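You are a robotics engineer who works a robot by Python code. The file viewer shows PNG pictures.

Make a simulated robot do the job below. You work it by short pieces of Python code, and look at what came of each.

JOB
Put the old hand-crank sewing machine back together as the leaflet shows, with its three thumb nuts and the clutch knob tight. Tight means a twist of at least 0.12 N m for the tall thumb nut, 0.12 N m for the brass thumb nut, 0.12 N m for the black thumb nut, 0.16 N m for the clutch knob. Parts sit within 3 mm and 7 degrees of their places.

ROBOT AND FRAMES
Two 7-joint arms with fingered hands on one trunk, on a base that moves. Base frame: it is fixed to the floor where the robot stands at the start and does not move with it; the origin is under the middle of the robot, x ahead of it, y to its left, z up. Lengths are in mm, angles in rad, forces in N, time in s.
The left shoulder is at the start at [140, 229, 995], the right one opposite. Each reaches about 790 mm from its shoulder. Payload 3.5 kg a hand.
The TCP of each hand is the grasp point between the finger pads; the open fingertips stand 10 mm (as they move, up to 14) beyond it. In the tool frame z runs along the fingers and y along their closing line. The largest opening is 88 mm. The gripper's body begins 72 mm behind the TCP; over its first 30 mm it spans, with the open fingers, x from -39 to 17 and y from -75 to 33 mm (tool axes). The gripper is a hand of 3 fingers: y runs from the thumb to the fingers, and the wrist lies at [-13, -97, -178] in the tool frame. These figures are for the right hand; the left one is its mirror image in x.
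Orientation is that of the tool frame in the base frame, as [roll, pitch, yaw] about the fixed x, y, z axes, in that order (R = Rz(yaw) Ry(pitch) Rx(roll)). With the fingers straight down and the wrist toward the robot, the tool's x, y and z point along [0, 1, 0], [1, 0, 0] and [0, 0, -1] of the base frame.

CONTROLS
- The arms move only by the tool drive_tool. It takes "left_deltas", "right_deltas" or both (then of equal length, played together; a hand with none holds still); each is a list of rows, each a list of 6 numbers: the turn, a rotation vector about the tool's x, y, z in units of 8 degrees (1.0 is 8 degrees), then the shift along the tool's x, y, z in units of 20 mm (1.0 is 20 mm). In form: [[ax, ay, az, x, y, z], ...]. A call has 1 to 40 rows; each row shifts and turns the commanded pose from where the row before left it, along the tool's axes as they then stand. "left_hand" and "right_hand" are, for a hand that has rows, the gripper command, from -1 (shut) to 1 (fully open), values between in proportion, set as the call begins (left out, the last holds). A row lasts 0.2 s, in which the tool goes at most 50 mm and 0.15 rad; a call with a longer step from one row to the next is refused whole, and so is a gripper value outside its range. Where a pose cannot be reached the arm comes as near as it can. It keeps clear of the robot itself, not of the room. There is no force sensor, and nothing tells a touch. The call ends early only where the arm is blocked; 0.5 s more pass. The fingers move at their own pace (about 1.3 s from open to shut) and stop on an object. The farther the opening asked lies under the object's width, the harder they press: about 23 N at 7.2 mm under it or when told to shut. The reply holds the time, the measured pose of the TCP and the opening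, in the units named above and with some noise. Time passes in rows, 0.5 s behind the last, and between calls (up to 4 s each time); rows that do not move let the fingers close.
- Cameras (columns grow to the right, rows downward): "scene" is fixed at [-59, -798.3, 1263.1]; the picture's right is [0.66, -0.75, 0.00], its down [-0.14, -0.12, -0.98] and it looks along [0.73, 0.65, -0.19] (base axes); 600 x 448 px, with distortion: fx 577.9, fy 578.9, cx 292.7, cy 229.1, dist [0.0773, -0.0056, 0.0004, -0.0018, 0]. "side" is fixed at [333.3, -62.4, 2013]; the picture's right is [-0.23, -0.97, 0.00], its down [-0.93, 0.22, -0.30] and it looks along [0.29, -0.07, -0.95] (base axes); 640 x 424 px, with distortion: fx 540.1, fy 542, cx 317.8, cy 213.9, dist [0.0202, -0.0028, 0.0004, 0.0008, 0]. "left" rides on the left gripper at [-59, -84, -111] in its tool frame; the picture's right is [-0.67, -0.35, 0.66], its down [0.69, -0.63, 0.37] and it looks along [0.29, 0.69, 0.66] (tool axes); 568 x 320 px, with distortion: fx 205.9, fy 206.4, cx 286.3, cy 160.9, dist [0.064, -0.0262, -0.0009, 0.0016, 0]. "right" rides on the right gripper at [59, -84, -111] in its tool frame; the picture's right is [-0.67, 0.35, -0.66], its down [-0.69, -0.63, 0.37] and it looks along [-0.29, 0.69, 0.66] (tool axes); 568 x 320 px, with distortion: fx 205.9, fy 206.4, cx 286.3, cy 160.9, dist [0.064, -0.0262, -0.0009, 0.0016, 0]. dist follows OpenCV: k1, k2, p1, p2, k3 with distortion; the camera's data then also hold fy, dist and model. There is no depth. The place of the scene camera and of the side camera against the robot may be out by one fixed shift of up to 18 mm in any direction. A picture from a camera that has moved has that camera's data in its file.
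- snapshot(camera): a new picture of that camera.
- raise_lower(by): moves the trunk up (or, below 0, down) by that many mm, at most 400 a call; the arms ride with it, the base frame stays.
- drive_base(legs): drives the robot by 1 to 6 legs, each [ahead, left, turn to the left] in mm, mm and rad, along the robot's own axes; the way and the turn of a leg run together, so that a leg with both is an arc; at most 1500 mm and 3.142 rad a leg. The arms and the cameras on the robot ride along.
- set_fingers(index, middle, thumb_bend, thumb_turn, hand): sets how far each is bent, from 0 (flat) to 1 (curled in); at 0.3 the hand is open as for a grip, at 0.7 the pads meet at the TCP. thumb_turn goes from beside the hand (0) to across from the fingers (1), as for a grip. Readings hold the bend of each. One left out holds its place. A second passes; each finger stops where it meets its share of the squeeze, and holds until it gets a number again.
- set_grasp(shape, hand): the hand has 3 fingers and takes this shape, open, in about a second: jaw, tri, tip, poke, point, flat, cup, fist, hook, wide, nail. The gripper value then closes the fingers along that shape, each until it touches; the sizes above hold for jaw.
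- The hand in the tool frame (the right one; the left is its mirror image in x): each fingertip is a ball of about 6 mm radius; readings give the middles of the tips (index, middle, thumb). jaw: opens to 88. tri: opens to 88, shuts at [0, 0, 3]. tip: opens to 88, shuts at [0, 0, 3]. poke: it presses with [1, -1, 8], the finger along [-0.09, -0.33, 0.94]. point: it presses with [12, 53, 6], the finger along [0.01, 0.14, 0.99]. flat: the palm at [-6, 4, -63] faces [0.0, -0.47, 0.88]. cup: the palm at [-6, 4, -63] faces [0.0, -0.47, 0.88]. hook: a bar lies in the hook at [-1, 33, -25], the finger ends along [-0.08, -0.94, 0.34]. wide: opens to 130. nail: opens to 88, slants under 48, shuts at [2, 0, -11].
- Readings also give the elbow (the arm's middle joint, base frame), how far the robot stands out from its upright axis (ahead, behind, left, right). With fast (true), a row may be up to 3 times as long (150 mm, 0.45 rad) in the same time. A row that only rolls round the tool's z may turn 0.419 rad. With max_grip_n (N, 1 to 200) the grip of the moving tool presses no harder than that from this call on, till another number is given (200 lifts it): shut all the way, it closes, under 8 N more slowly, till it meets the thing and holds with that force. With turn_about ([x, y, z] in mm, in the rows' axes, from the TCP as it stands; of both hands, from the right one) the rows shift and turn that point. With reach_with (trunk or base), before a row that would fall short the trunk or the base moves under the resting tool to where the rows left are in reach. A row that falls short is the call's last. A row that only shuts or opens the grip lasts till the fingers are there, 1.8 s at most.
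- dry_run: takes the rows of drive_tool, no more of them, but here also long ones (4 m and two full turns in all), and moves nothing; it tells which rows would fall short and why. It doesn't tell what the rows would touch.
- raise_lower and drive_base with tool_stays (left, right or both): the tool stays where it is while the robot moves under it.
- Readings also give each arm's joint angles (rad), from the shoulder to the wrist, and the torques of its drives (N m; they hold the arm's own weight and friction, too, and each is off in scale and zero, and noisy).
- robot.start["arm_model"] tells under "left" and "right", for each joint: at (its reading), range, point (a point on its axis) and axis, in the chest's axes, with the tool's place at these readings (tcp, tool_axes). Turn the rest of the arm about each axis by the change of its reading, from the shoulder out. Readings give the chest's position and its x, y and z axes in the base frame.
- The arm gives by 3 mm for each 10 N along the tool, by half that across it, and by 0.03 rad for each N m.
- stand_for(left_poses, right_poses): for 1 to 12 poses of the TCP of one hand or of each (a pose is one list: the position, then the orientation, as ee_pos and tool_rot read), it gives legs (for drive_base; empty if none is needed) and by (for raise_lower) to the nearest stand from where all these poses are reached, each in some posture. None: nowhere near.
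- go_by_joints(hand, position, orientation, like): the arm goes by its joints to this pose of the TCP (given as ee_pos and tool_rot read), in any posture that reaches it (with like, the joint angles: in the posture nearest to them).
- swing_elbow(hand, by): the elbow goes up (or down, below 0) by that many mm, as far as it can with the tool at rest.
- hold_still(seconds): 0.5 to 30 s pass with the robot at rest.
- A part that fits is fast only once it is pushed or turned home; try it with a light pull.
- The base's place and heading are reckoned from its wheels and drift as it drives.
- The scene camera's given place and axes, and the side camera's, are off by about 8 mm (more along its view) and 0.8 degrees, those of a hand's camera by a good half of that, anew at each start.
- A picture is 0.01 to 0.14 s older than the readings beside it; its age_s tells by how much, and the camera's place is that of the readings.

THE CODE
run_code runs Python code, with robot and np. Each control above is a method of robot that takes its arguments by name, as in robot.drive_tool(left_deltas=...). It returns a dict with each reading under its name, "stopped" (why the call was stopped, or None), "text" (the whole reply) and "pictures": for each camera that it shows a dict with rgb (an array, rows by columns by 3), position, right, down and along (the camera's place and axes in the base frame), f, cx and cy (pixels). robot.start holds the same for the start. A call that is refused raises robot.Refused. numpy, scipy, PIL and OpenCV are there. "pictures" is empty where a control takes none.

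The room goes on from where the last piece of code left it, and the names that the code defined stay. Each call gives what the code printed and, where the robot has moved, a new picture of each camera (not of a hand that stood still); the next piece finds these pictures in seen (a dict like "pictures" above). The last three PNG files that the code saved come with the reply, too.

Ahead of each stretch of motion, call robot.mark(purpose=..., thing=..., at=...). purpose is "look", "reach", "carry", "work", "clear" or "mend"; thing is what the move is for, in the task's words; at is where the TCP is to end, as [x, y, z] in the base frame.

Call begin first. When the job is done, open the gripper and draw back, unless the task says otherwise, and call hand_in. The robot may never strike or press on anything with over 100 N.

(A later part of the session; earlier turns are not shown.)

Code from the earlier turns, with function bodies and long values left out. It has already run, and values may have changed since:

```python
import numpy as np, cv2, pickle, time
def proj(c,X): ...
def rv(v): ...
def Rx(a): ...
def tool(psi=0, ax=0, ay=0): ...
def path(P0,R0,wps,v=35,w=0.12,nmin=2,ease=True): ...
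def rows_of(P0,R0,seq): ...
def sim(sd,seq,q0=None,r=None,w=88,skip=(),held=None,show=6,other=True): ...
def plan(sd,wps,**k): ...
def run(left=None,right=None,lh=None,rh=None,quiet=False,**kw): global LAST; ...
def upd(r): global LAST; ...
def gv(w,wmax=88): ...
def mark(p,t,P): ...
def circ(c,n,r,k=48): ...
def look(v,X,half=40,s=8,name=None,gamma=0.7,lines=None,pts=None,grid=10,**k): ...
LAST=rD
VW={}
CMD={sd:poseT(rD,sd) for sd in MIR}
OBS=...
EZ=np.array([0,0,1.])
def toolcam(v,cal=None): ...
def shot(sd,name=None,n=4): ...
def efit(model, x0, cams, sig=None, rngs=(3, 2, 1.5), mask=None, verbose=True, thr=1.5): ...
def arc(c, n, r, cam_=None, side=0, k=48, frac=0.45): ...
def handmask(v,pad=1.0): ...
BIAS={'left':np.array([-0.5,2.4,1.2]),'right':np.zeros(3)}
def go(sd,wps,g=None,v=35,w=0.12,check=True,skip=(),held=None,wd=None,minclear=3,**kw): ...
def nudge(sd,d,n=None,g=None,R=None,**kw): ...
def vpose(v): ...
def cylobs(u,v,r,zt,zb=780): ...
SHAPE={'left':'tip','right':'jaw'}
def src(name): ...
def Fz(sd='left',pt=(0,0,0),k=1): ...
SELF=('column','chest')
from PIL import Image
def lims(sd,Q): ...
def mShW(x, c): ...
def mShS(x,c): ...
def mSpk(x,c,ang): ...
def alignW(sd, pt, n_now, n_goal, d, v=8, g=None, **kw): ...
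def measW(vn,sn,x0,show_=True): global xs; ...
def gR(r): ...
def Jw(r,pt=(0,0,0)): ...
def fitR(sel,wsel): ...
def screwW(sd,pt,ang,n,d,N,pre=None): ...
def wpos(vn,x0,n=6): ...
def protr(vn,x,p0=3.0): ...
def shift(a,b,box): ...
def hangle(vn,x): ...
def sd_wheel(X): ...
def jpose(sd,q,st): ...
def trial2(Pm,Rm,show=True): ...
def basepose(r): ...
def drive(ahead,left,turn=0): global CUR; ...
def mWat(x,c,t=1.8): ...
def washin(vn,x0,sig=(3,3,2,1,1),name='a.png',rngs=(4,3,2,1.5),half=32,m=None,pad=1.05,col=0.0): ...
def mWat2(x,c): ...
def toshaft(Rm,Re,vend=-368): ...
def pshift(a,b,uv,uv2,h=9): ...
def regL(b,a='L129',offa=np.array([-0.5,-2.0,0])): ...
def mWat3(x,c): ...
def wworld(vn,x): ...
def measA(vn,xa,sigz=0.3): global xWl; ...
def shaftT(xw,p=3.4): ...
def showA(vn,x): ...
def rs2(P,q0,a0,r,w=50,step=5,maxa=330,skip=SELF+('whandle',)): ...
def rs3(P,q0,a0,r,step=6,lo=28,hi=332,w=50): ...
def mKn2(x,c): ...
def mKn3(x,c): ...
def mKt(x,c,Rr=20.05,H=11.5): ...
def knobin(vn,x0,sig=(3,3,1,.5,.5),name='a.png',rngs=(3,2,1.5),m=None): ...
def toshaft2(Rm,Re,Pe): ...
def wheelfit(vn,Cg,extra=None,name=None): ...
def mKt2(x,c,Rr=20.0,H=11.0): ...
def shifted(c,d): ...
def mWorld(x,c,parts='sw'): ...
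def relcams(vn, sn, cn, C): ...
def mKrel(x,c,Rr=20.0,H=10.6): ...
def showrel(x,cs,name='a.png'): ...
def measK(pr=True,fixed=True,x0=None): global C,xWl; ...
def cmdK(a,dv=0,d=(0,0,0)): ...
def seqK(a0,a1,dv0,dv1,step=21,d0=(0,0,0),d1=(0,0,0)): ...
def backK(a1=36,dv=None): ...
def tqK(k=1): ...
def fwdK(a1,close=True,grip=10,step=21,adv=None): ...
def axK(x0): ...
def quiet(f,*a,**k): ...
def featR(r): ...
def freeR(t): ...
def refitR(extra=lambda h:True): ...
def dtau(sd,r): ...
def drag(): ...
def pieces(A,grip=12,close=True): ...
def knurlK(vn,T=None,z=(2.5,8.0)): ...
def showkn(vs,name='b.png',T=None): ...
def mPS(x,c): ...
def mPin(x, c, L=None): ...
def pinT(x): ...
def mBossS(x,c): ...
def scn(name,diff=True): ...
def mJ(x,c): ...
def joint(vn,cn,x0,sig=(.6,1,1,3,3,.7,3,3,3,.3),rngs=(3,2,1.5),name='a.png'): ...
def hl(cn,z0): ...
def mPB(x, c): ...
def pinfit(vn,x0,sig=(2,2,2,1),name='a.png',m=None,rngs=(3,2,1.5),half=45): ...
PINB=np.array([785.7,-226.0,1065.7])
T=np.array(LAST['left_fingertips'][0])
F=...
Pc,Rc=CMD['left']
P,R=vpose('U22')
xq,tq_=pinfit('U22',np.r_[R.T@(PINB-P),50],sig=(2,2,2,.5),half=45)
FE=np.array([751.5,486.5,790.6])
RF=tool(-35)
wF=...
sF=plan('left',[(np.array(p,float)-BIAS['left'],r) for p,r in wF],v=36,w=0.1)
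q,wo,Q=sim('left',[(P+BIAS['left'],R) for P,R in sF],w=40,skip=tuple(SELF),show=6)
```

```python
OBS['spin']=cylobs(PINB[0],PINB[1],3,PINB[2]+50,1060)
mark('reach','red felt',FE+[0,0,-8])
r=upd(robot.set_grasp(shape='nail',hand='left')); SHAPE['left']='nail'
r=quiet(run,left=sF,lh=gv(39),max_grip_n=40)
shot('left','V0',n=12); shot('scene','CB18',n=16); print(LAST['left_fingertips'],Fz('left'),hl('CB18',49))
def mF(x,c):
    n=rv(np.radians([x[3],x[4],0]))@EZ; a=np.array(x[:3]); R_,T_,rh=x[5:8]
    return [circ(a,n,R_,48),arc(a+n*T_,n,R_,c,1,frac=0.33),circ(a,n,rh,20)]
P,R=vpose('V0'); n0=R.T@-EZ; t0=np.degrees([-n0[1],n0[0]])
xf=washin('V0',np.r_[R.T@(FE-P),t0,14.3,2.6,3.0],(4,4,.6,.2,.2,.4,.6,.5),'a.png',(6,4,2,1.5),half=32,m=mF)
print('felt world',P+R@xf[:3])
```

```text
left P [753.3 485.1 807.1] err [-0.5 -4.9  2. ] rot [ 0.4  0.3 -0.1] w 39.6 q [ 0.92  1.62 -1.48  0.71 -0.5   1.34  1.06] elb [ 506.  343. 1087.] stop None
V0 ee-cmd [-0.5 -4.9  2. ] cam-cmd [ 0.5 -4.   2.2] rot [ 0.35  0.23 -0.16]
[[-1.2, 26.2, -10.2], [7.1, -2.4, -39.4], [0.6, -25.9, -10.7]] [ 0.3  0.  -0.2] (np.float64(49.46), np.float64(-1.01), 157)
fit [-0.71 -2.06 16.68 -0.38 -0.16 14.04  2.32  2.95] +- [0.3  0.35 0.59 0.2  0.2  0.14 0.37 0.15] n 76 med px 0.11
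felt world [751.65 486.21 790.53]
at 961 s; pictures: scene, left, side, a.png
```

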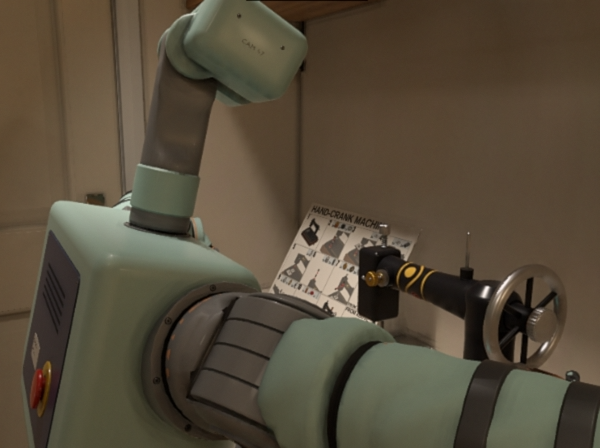

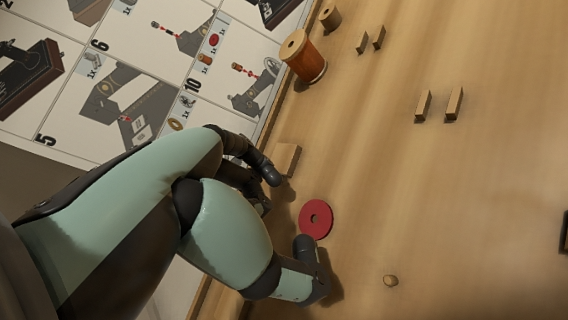

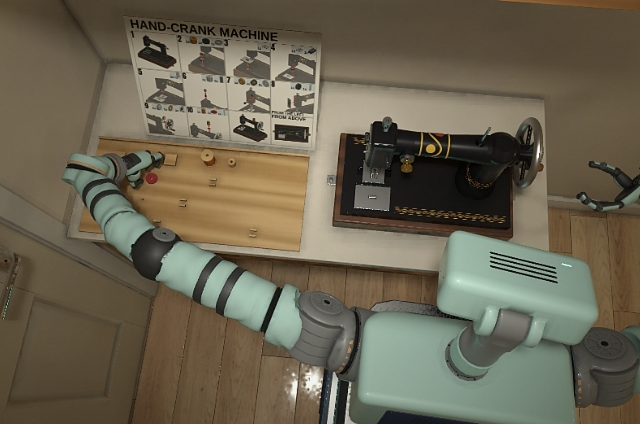

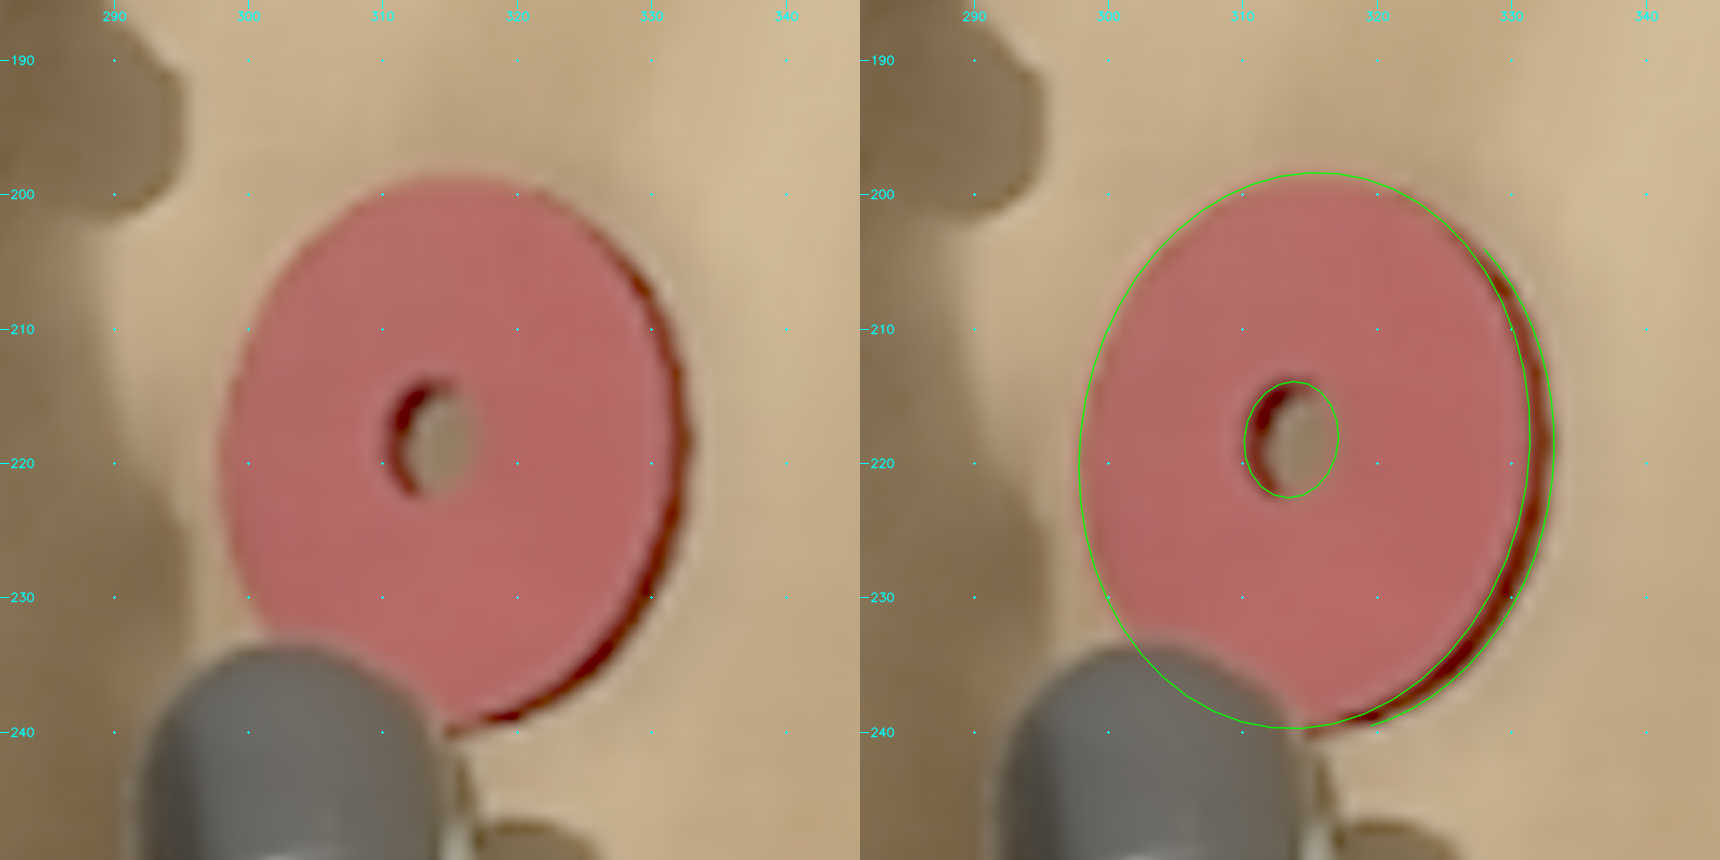

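```python
P,R=vpose('V0'); d=R@np.array([0.2,-1.3,22.5])
Pc,Rc=CMD['left']
r=quiet(run,left=path(Pc,Rc,[(Pc+d*[1,1,0.5],Rc),(Pc+d,Rc)],v=8))
shot('left','V1',n=12); print(LAST['left_fingertips'],Fz('left'))
P,R=vpose('V1'); n0=R.T@-EZ; t0=np.degrees([-n0[1],n0[0]])
xf=washin('V1',np.r_[-0.9,-0.7,-5.8,t0,14.03,2.3,2.95],(4,4,1.5,.2,.2,.08,.5,.3),'a.png',(5,3,2,1.5),half=40,m=mF)
print('felt world',P+R@xf[:3])
for k in ('M2','M3','M4','M6','M16','M18','M19','M36','M37','M38'):
    x=efit(lambda x,c:[circ(x[:3],rv(np.radians([x[3],x[4],0]))@EZ,12.94,48),circ(x[:3],rv(np.radians([x[3],x[4],0]))@EZ,3.1,20)],[-0.5,-1,-8.5,0,0],[dict(toolcam(k),mask=handmask(k,0.9))],(3,3,1,3,3),(3,2,1.5),verbose=False); print(k,x.round(1))
```

```text
left P [753.3 486.9 784.6] err [ 0.6 -4.1  2. ] rot [ 0.4  0.3 -0.1] w 39.6 q [ 0.87  1.56 -1.47  0.64 -0.47  1.35  1.02] elb [ 511.  340. 1070.] stop None
V1 ee-cmd [ 0.6 -4.1  2. ] cam-cmd [-0.1 -3.   1.1] rot [ 0.36  0.27 -0.1 ]
[[-1.2, 26.2, -10.2], [7.1, -2.4, -39.4], [0.6, -25.9, -10.7]] [-0.4  0.1  0.3]
fit [-0.83  0.24 -6.19 -0.42 -0.14 14.04  2.4   2.97] +- [0.49 0.62 0.91 0.2  0.2  0.08 0.28 0.14] n 71 med px 0.11
felt world [752.72 486.59 790.35]
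M2 [-1.4 -2.1 -8.1 -0.2 -0.6]
M3 [-2.9  0.  -8.5  0.2  0.1]
M4 [ 0.3 -0.9 -8.7 -0.2  1.3]
M6 [-1.4 -2.8 -8.5 -0.   2.3]
M16 [-1.8 -3.5 -8.2  0.7  1. ]
M18 [-1.3 -2.  -8.2  1.   2.5]
M19 [-1.4 -1.7 -8.1  1.8 -0.1]
M36 [-1.3 -1.5 -8.5  0.5  1.1]
M37 [-1.4 -1.1 -8.5  0.7  1.3]
M38 [-2.1 -2.  -8.2 -0.2  0.1]
at 962 s; pictures: scene, left, side, a.png
```

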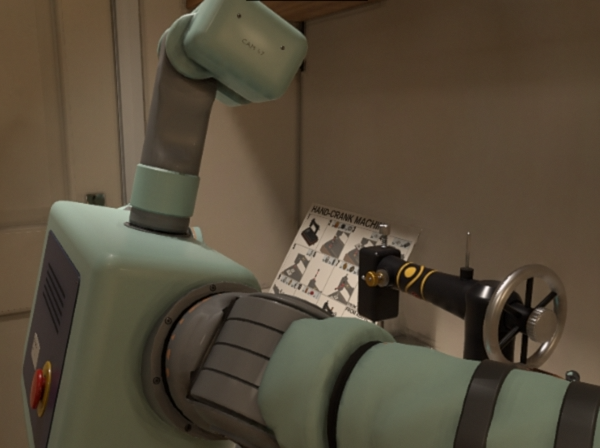

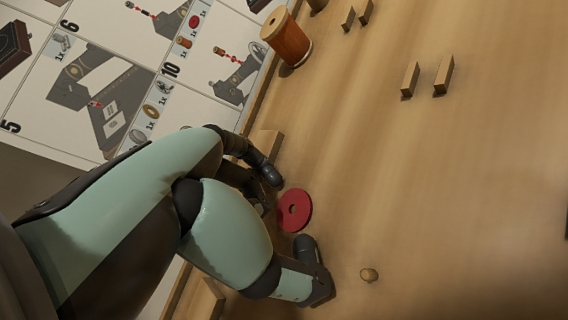

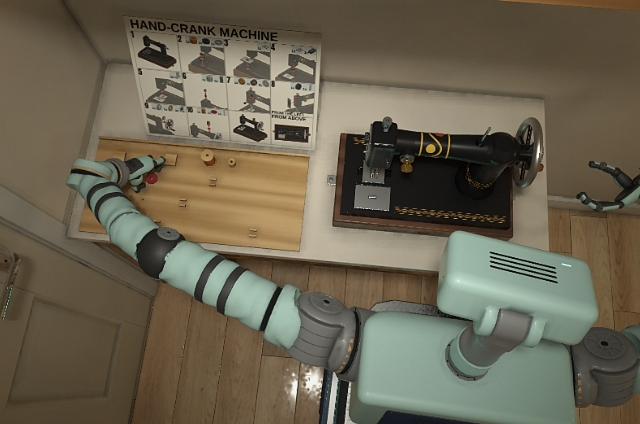

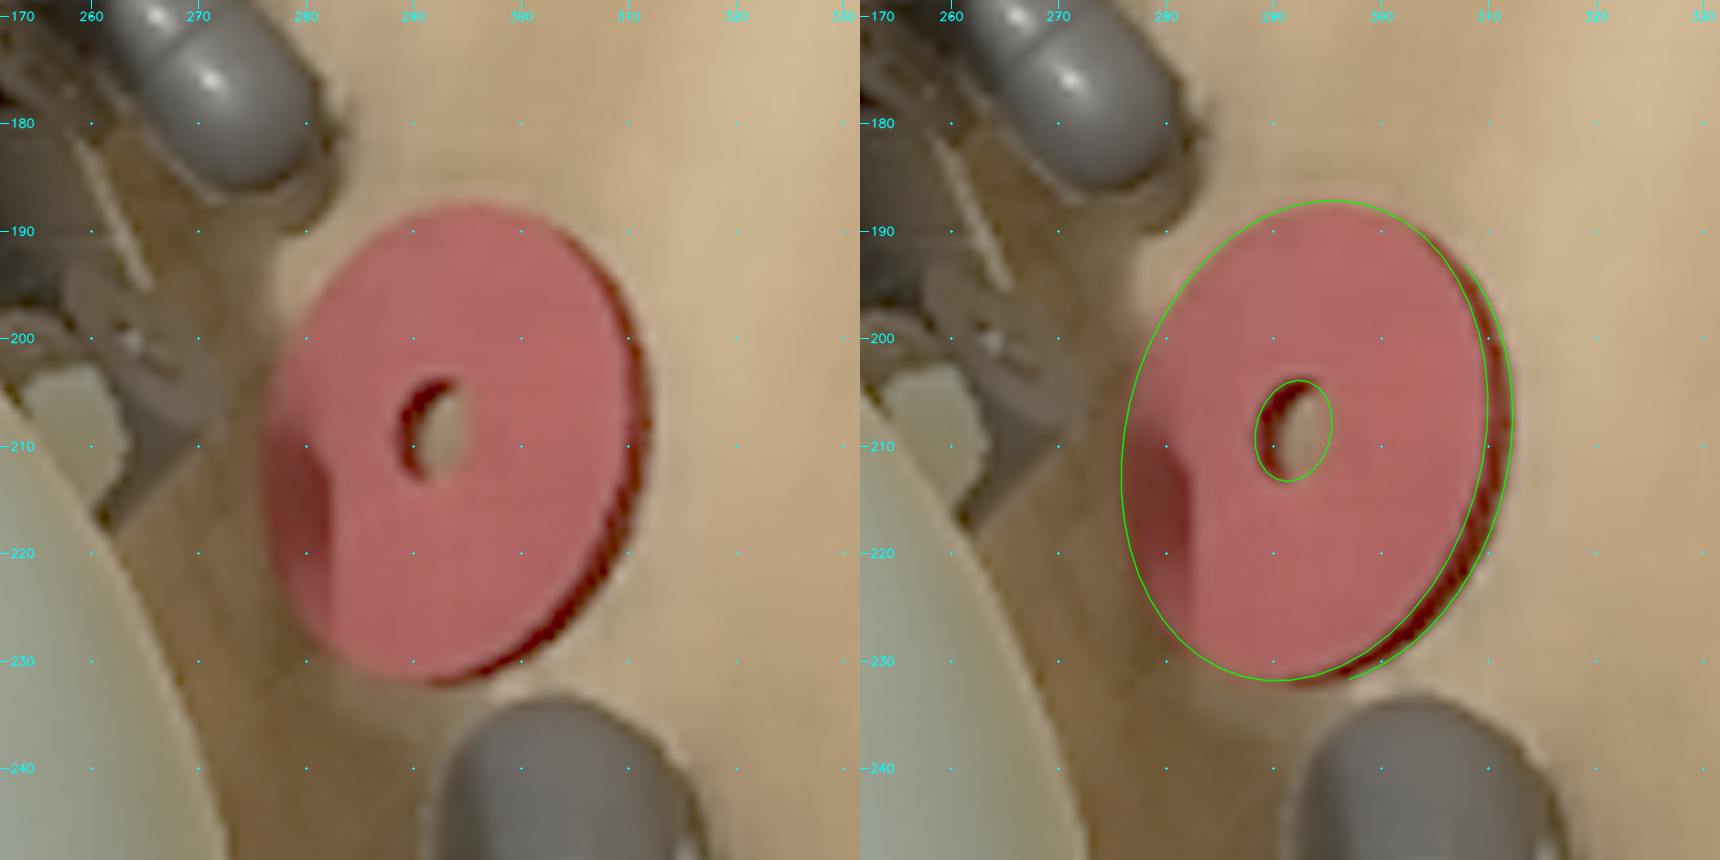

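```python
P,R=vpose('V1'); d=R@np.array([0.5,1.2,3.6])
Pc,Rc=CMD['left']
r=quiet(run,left=[(Pc+d*[1,1,0.3],Rc),(Pc+d,Rc)])
shot('left','V2',n=12); print(LAST['left_fingertips'],Fz('left'))
xf=washin('V2',np.r_[-1.3,-1,-8,t0,14.03,2.4,2.97],(4,4,1.5,.2,.2,.05,.1,.1),'a.png',(4,3,2,1.5),half=40,m=mF)
```

```text
left P [752.1 486.5 783.9] err [-1.9 -4.3  4.9] rot [0.3 0.1 0.1] w 39.7 q [ 0.87  1.55 -1.47  0.62 -0.47  1.36  1.01] elb [ 514.  340. 1063.] stop None
V2 ee-cmd [-1.9 -4.3  4.9] cam-cmd [-2.3 -1.9  4.1] rot [0.29 0.23 0.03]
[[-1.3, 25.0, -10.8], [7.1, -2.4, -39.4], [0.6, -25.9, -10.7]] [0.5 0.1 3.8]
fit [-1.38 -0.68 -7.59 -0.41 -0.14 14.03  2.41  2.98] +- [0.42 0.54 0.82 0.2  0.2  0.05 0.1  0.08] n 70 med px 0.11
at 963 s; pictures: scene, side, a.png
```

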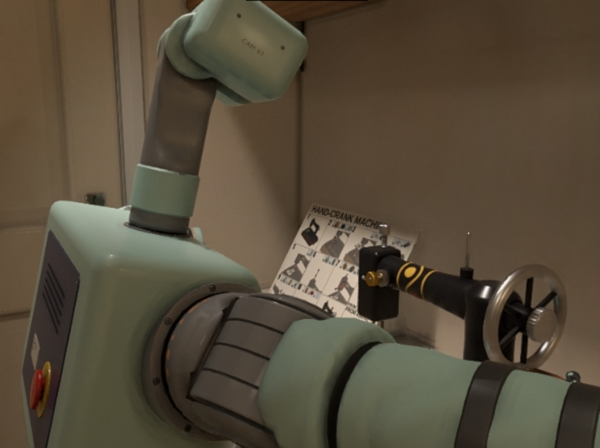

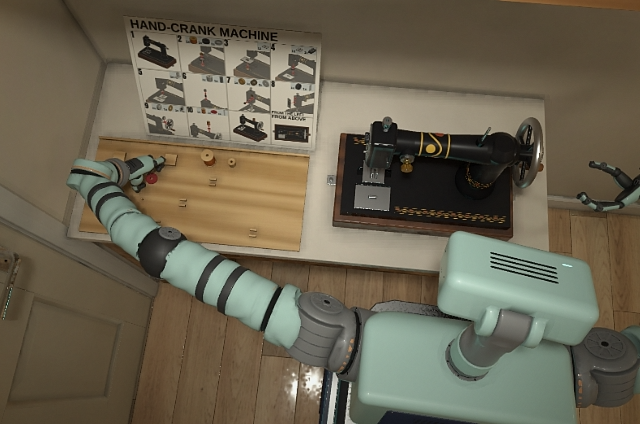

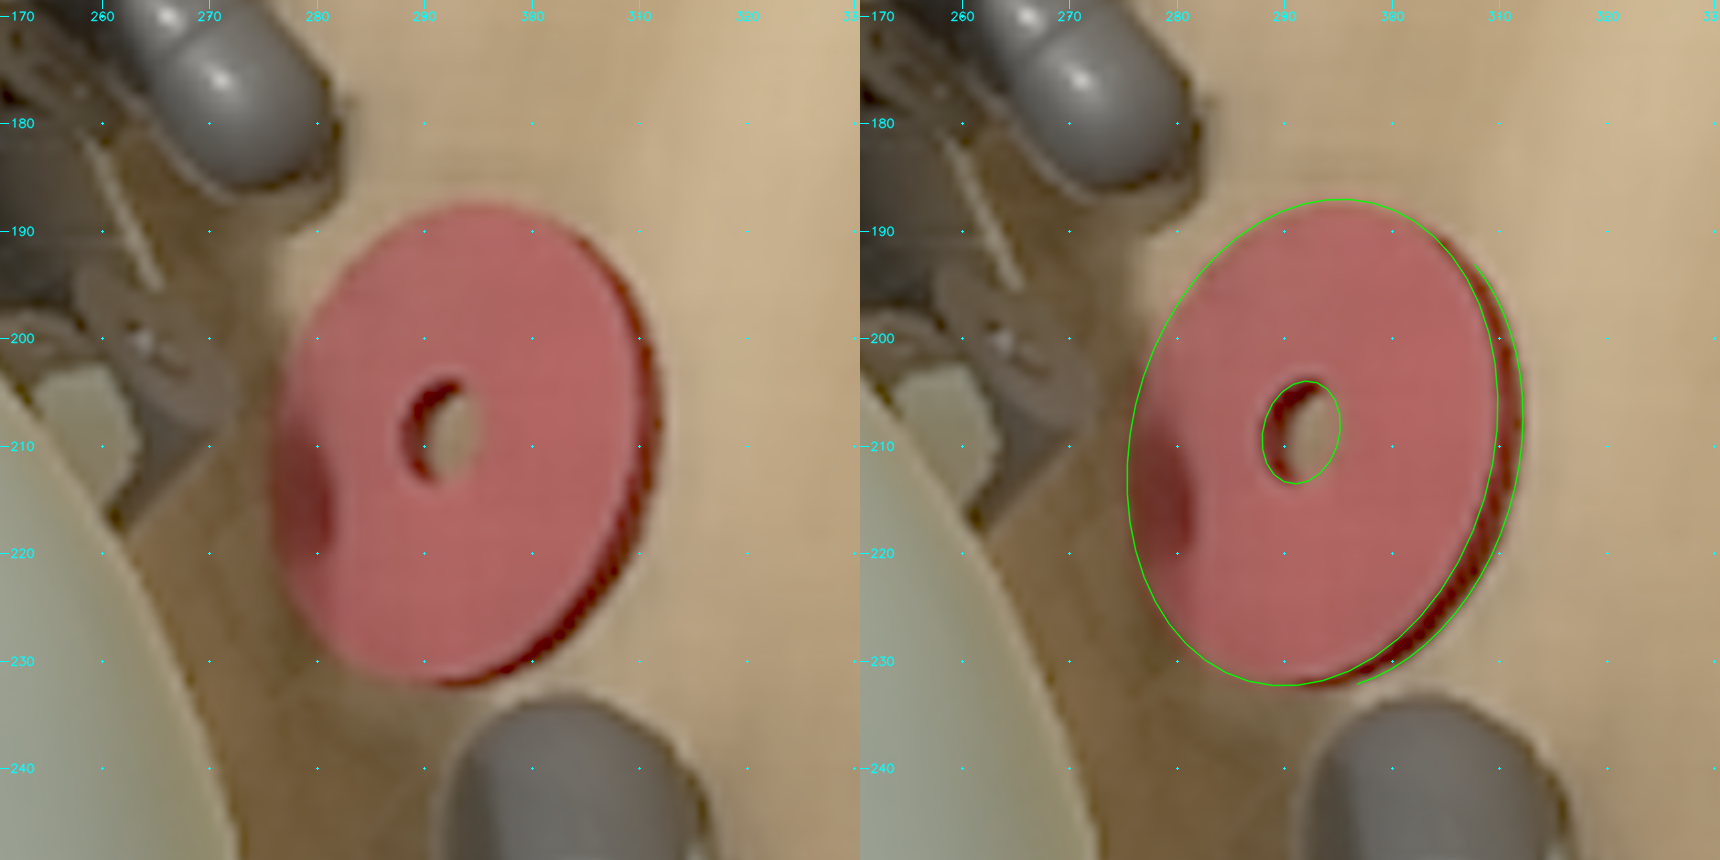

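```python
r=quiet(run,left=[CMD['left']],lh=-1,max_grip_n=5)
shot('left','V3',n=12); print(LAST['left_fingertips'],Fz('left'))
xf=washin('V3',np.r_[xf[:3],t0,14.03,2.4,2.97],(3,3,1.,2,2,.05,.1,.1),'a.png',(4,3,2,1.5),half=40,m=mF,pad=0.9)
```

```text
left P [751.9 486.5 783.8] err [-2.1 -4.2  4.8] rot [0.2 0.1 0.1] w 23.4 q [ 0.87  1.55 -1.47  0.62 -0.47  1.36  1.01] elb [ 511.  342. 1064.] stop None
V3 ee-cmd [-2.1 -4.2  4.8] cam-cmd [-2.6 -2.   4. ] rot [0.16 0.21 0.03]
[[-1.6, 17.0, -10.8], [6.7, -3.0, -41.2], [-1.6, -18.9, -12.4]] [-0.8 -0.3  3.8]
fit [-1.18 -0.86 -7.6  -0.44 -0.31 14.03  2.4   2.99] +- [0.45 0.6  0.84 1.26 1.34 0.05 0.1  0.08] n 62 med px 0.11
at 964 s; pictures: scene, left, side, a.png
```

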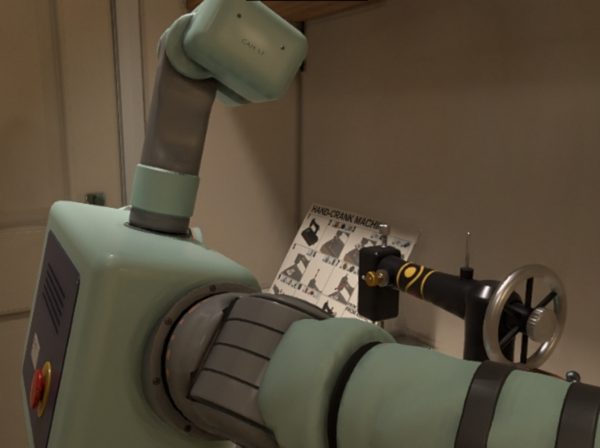

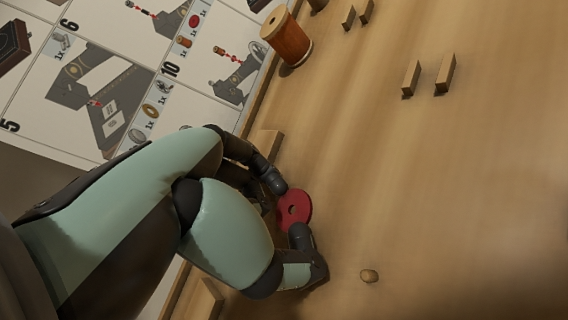

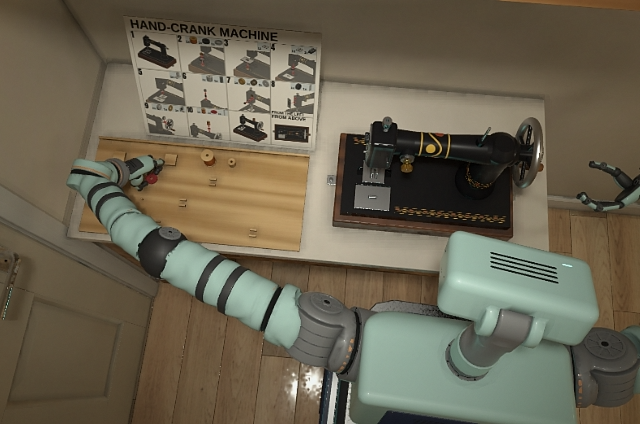

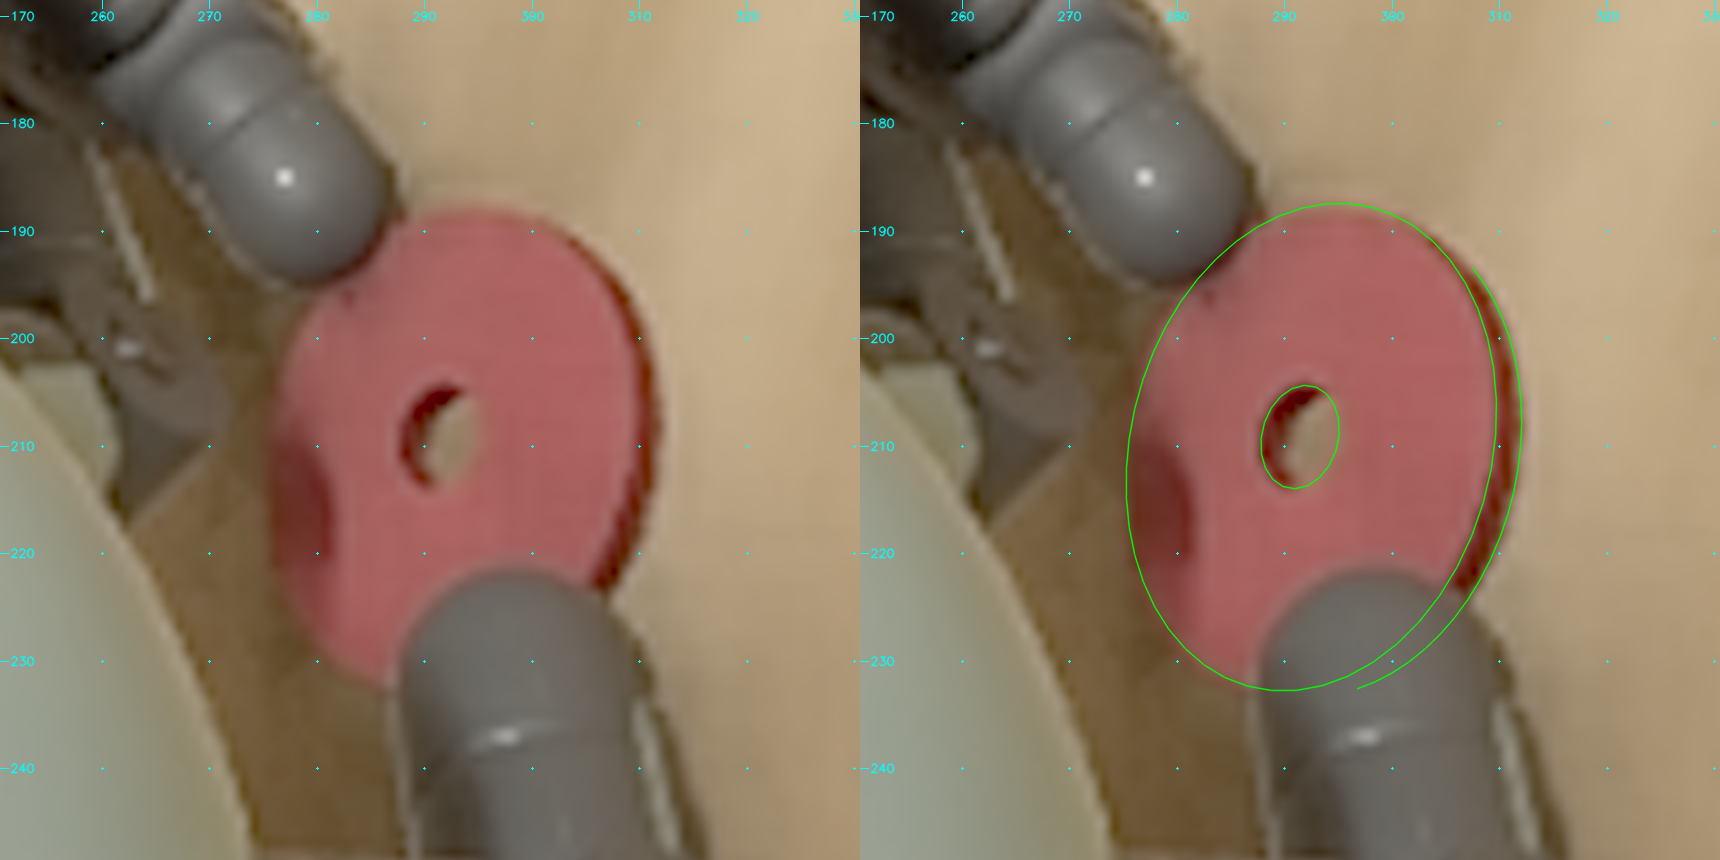

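```python
mark('carry','red felt',PINB+[0,0,25])
Pc,Rc=CMD['left']
r=quiet(run,left=[(Pc+[0,0,d],Rc) for d in (0,6,14,20)],lh=-1,max_grip_n=3)
shot('left','V4',n=12); print(LAST['left_fingertips'],Fz('left'))
xf=washin('V4',np.r_[xf[:3],t0,14.03,2.4,2.97],(3,3,1.,3,3,.05,.1,.1),'a.png',(4,3,2,1.5),half=40,m=mF,pad=0.9)
```

```text
left P [753.8 488.6 803.1] err [-0.2 -2.1  4.1] rot [0.2 0.2 0.1] w 21.8 q [ 0.9   1.6  -1.47  0.67 -0.5   1.37  1.04] elb [ 507.  343. 1080.] stop None
V4 ee-cmd [-0.2 -2.1  4.1] cam-cmd [ 0.3 -1.2  2.9] rot [0.3  0.15 0.08]
[[-2.6, 15.9, -9.6], [7.0, -2.4, -45.1], [-2.3, -18.8, -11.8]] [-0.3 -0.1 -0.2]
fit [-2.18 -1.59 -7.34  0.74 -0.77 14.03  2.42  2.94] +- [0.47 0.63 0.88 1.71 1.82 0.05 0.1  0.08] n 58 med px 0.14
at 965 s; pictures: scene, left, side, a.png
```

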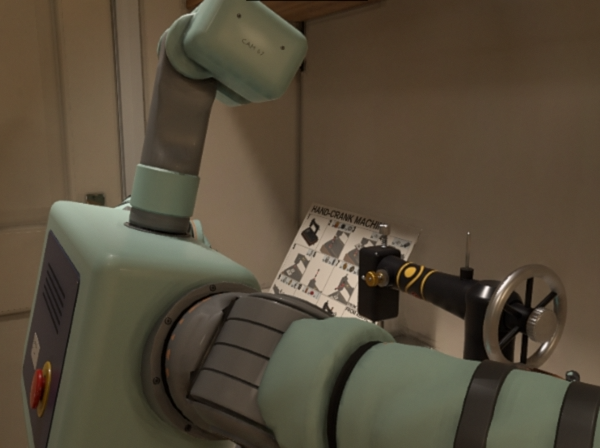

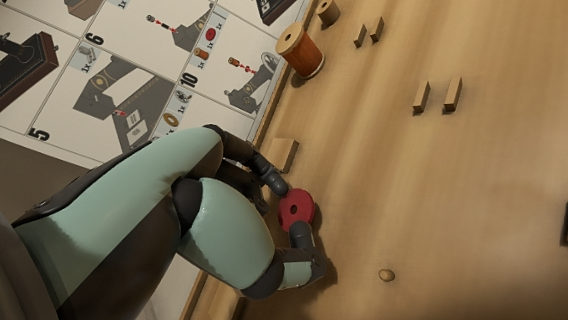

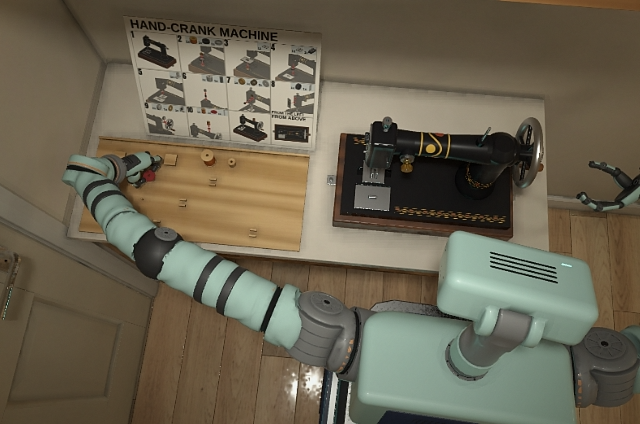

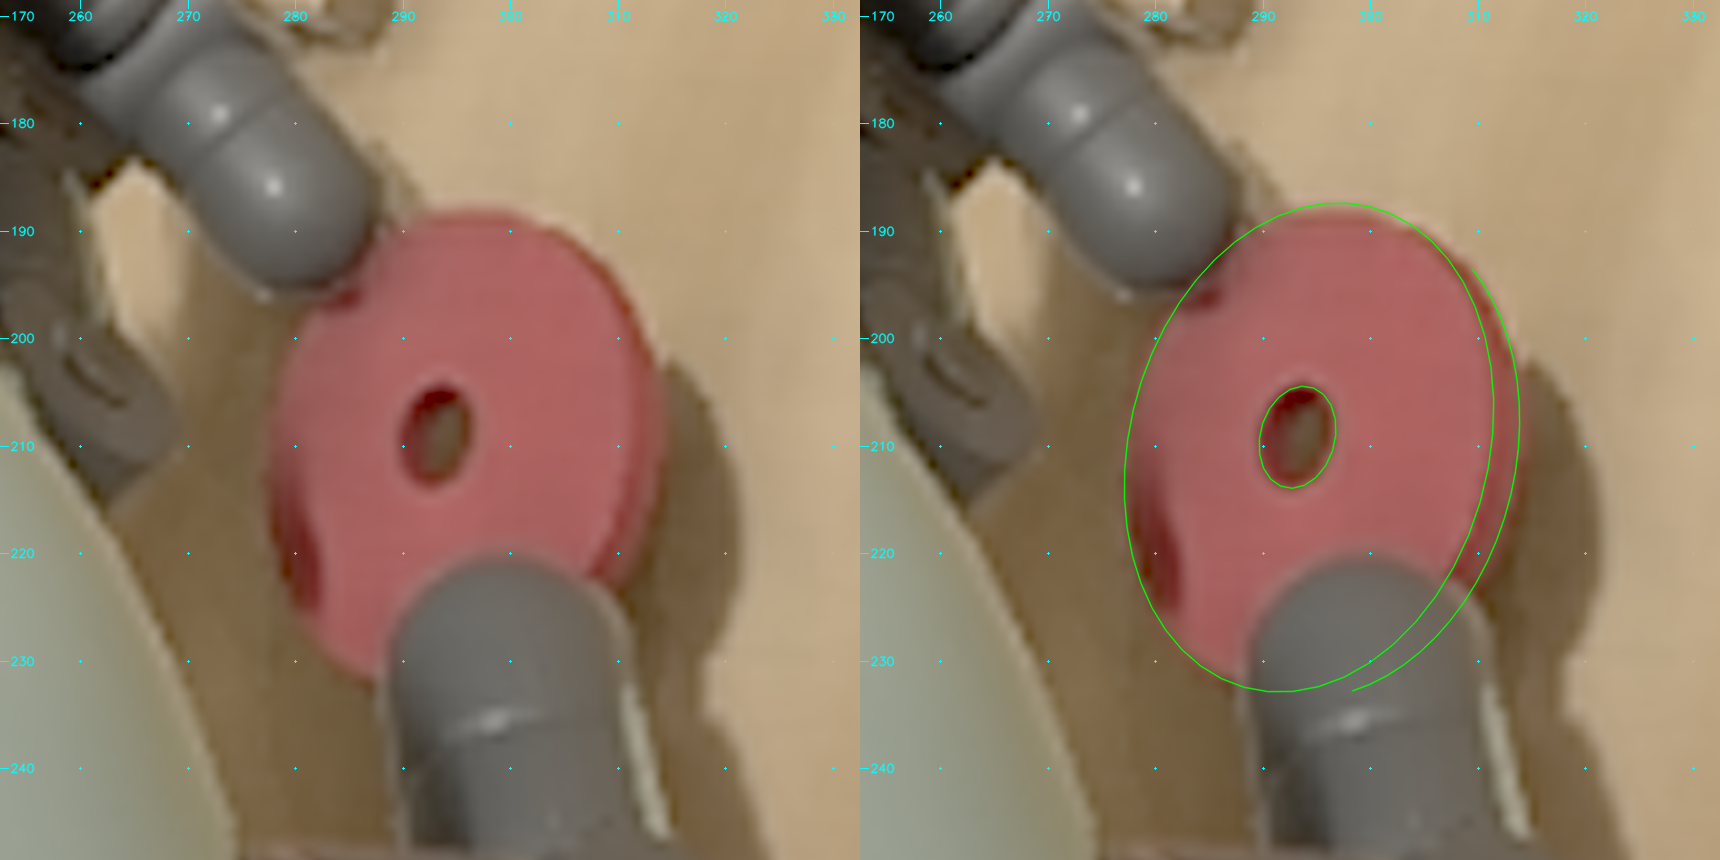

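```python
upd(robot.hold_still(seconds=3.0))
shot('left','V5',n=12); print(LAST['left_fingertips'],LAST['left_width'],Fz('left'))
xf5=washin('V5',xf,(3,3,1.,3,3,.05,.1,.1),'a.png',(3,2,1.5),half=40,m=mF,pad=0.9)
c=toolcam('V5'); print(proj(c,xf[:3]),proj(c,xf5[:3]))
d=VW['V5']['f32']-VW['V4']['f32']; p=np.round(proj(c,xf[:3])).astype(int); Image.fromarray(cv2.resize(np.clip(128+4*d[p[1]-45:p[1]+45,p[0]-50:p[0]+50],0,255).astype(np.uint8),None,fx=8,fy=8)).save('b.png')
```

```text
V5 ee-cmd [-0.1 -2.3  3.9] cam-cmd [ 0.4 -1.3  2.8] rot [0.24 0.11 0.07]
[[-2.6, 15.9, -9.6], [7.0, -2.4, -45.1], [-2.3, -18.8, -11.8]] 21.8 [ 0.3 -0.  -0.2]
fit [-2.17 -1.58 -7.33  0.8  -0.77 14.03  2.44  2.92] +- [0.47 0.63 0.88 1.68 1.83 0.05 0.1  0.08] n 59 med px 0.12
[293.15 209.13] [293.15 209.13]
at 968 s; pictures: scene, side, a.png, b.png
```

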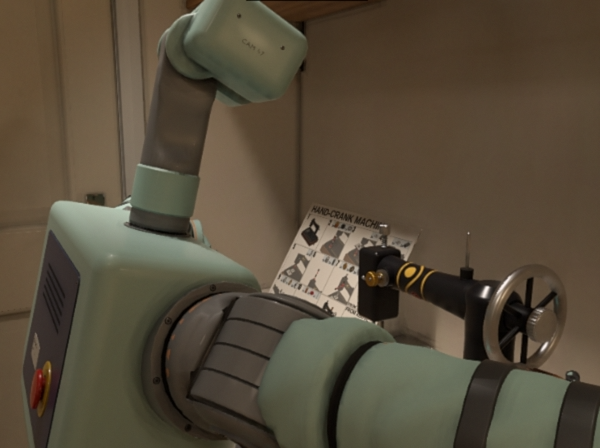

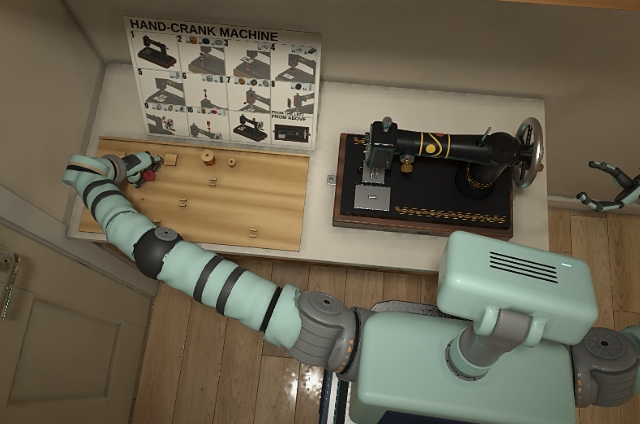

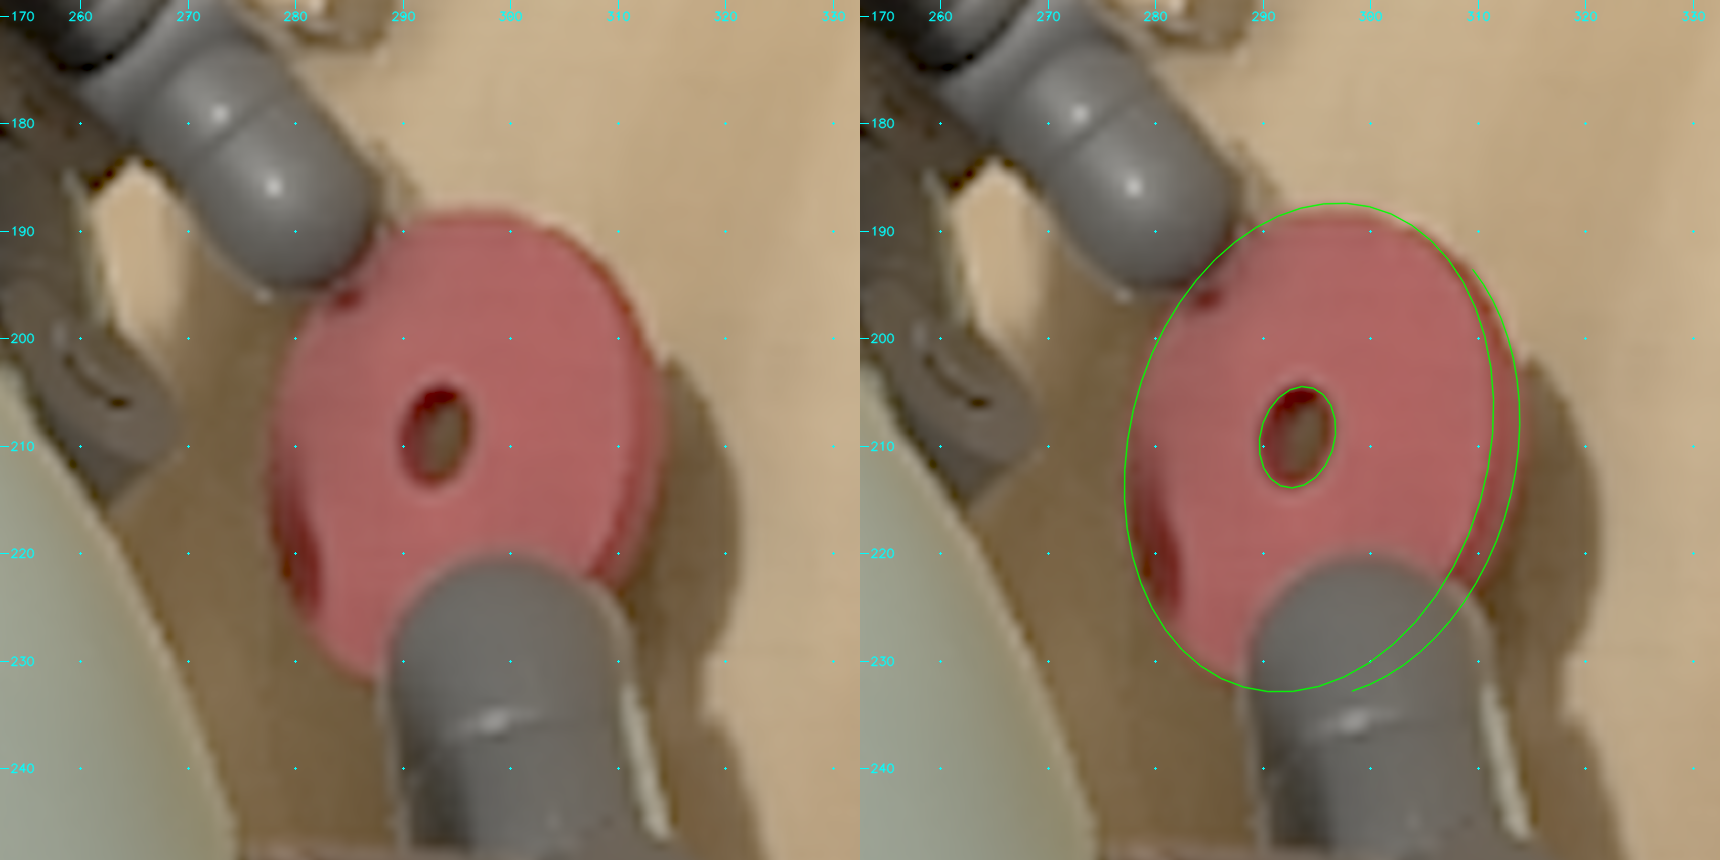

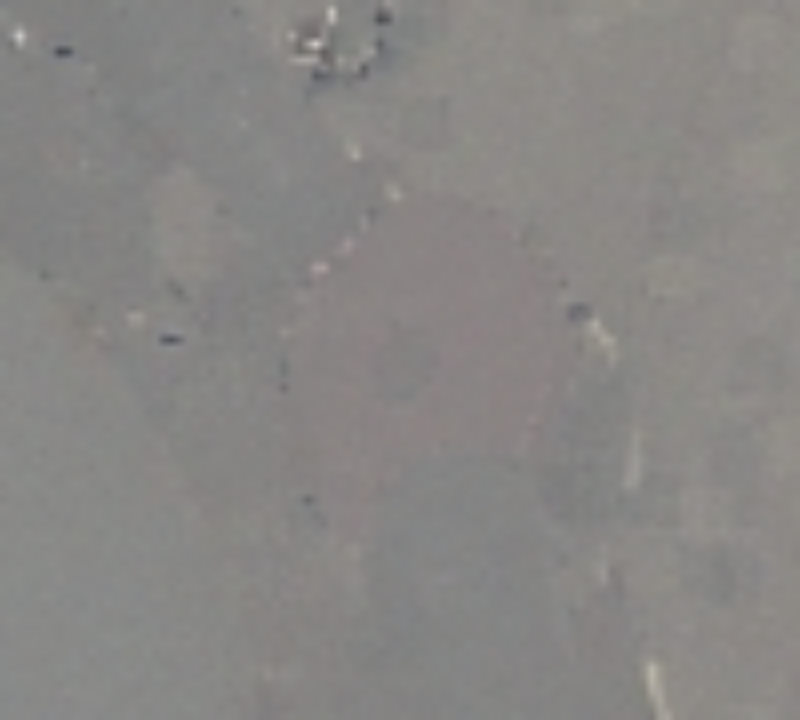

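```python
OBS.pop('felt',None)
HF=np.array([[-2.2+12*np.cos(a),-1.6+12*np.sin(a),-6,2.5] for a in np.linspace(0,2*np.pi,9)[:-1]])
w1=[((750,455,832),tool(-37)),((745,330,862),tool(-48)),((748,190,905),tool(-60))]
r=quiet(go,'left',w1,v=20,w=0.05,skip=tuple(SELF),held=HF,wd=24)
shot('left','V6',n=12); print(LAST['left_fingertips'],LAST['left_width'])
xf6=washin('V6',xf,(3,3,1.,3,3,.05,.1,.1),'a.png',(3,2,1.5),half=40,m=mF,pad=0.9)
c=toolcam('V6'); print(proj(c,xf5[:3]),proj(c,xf6[:3]))
```

```text
left 18 rows ikerr 0.2 q [ 1.14  1.97 -1.19  1.95 -0.98  0.92  1.85] elbow [ 445.  341. 1176.] | tips/table 12@0, fingers/table 17@0, held/table 25@0, tips/spool 33@6
left P [748.8 190.1 906.3] err [-0.4 -3.5  2.8] rot [0.1 0.3 0.1] w 0.1 q [ 1.06  1.98 -1.11  1.96 -0.96  0.92  1.84] elb [ 442.  338. 1179.] stop None
V6 ee-cmd [-0.4 -3.5  2.8] cam-cmd [-0.5 -2.6  2.1] rot [ 0.19  0.25 -0.01]
[[-2.9, 2.6, -10.0], [7.8, -3.4, -44.0], [-2.3, -6.9, -11.4]] 0.1
fit [-2.2  -2.67 -7.37  0.15 -2.53 14.03  2.42  2.95] +- [0.51 0.84 0.95 2.37 2.4  0.05 0.1  0.1 ] n 30 med px 0.40
[293.15 209.13] [293.79 210.49]
at 973 s; pictures: scene, left, side, a.png
```

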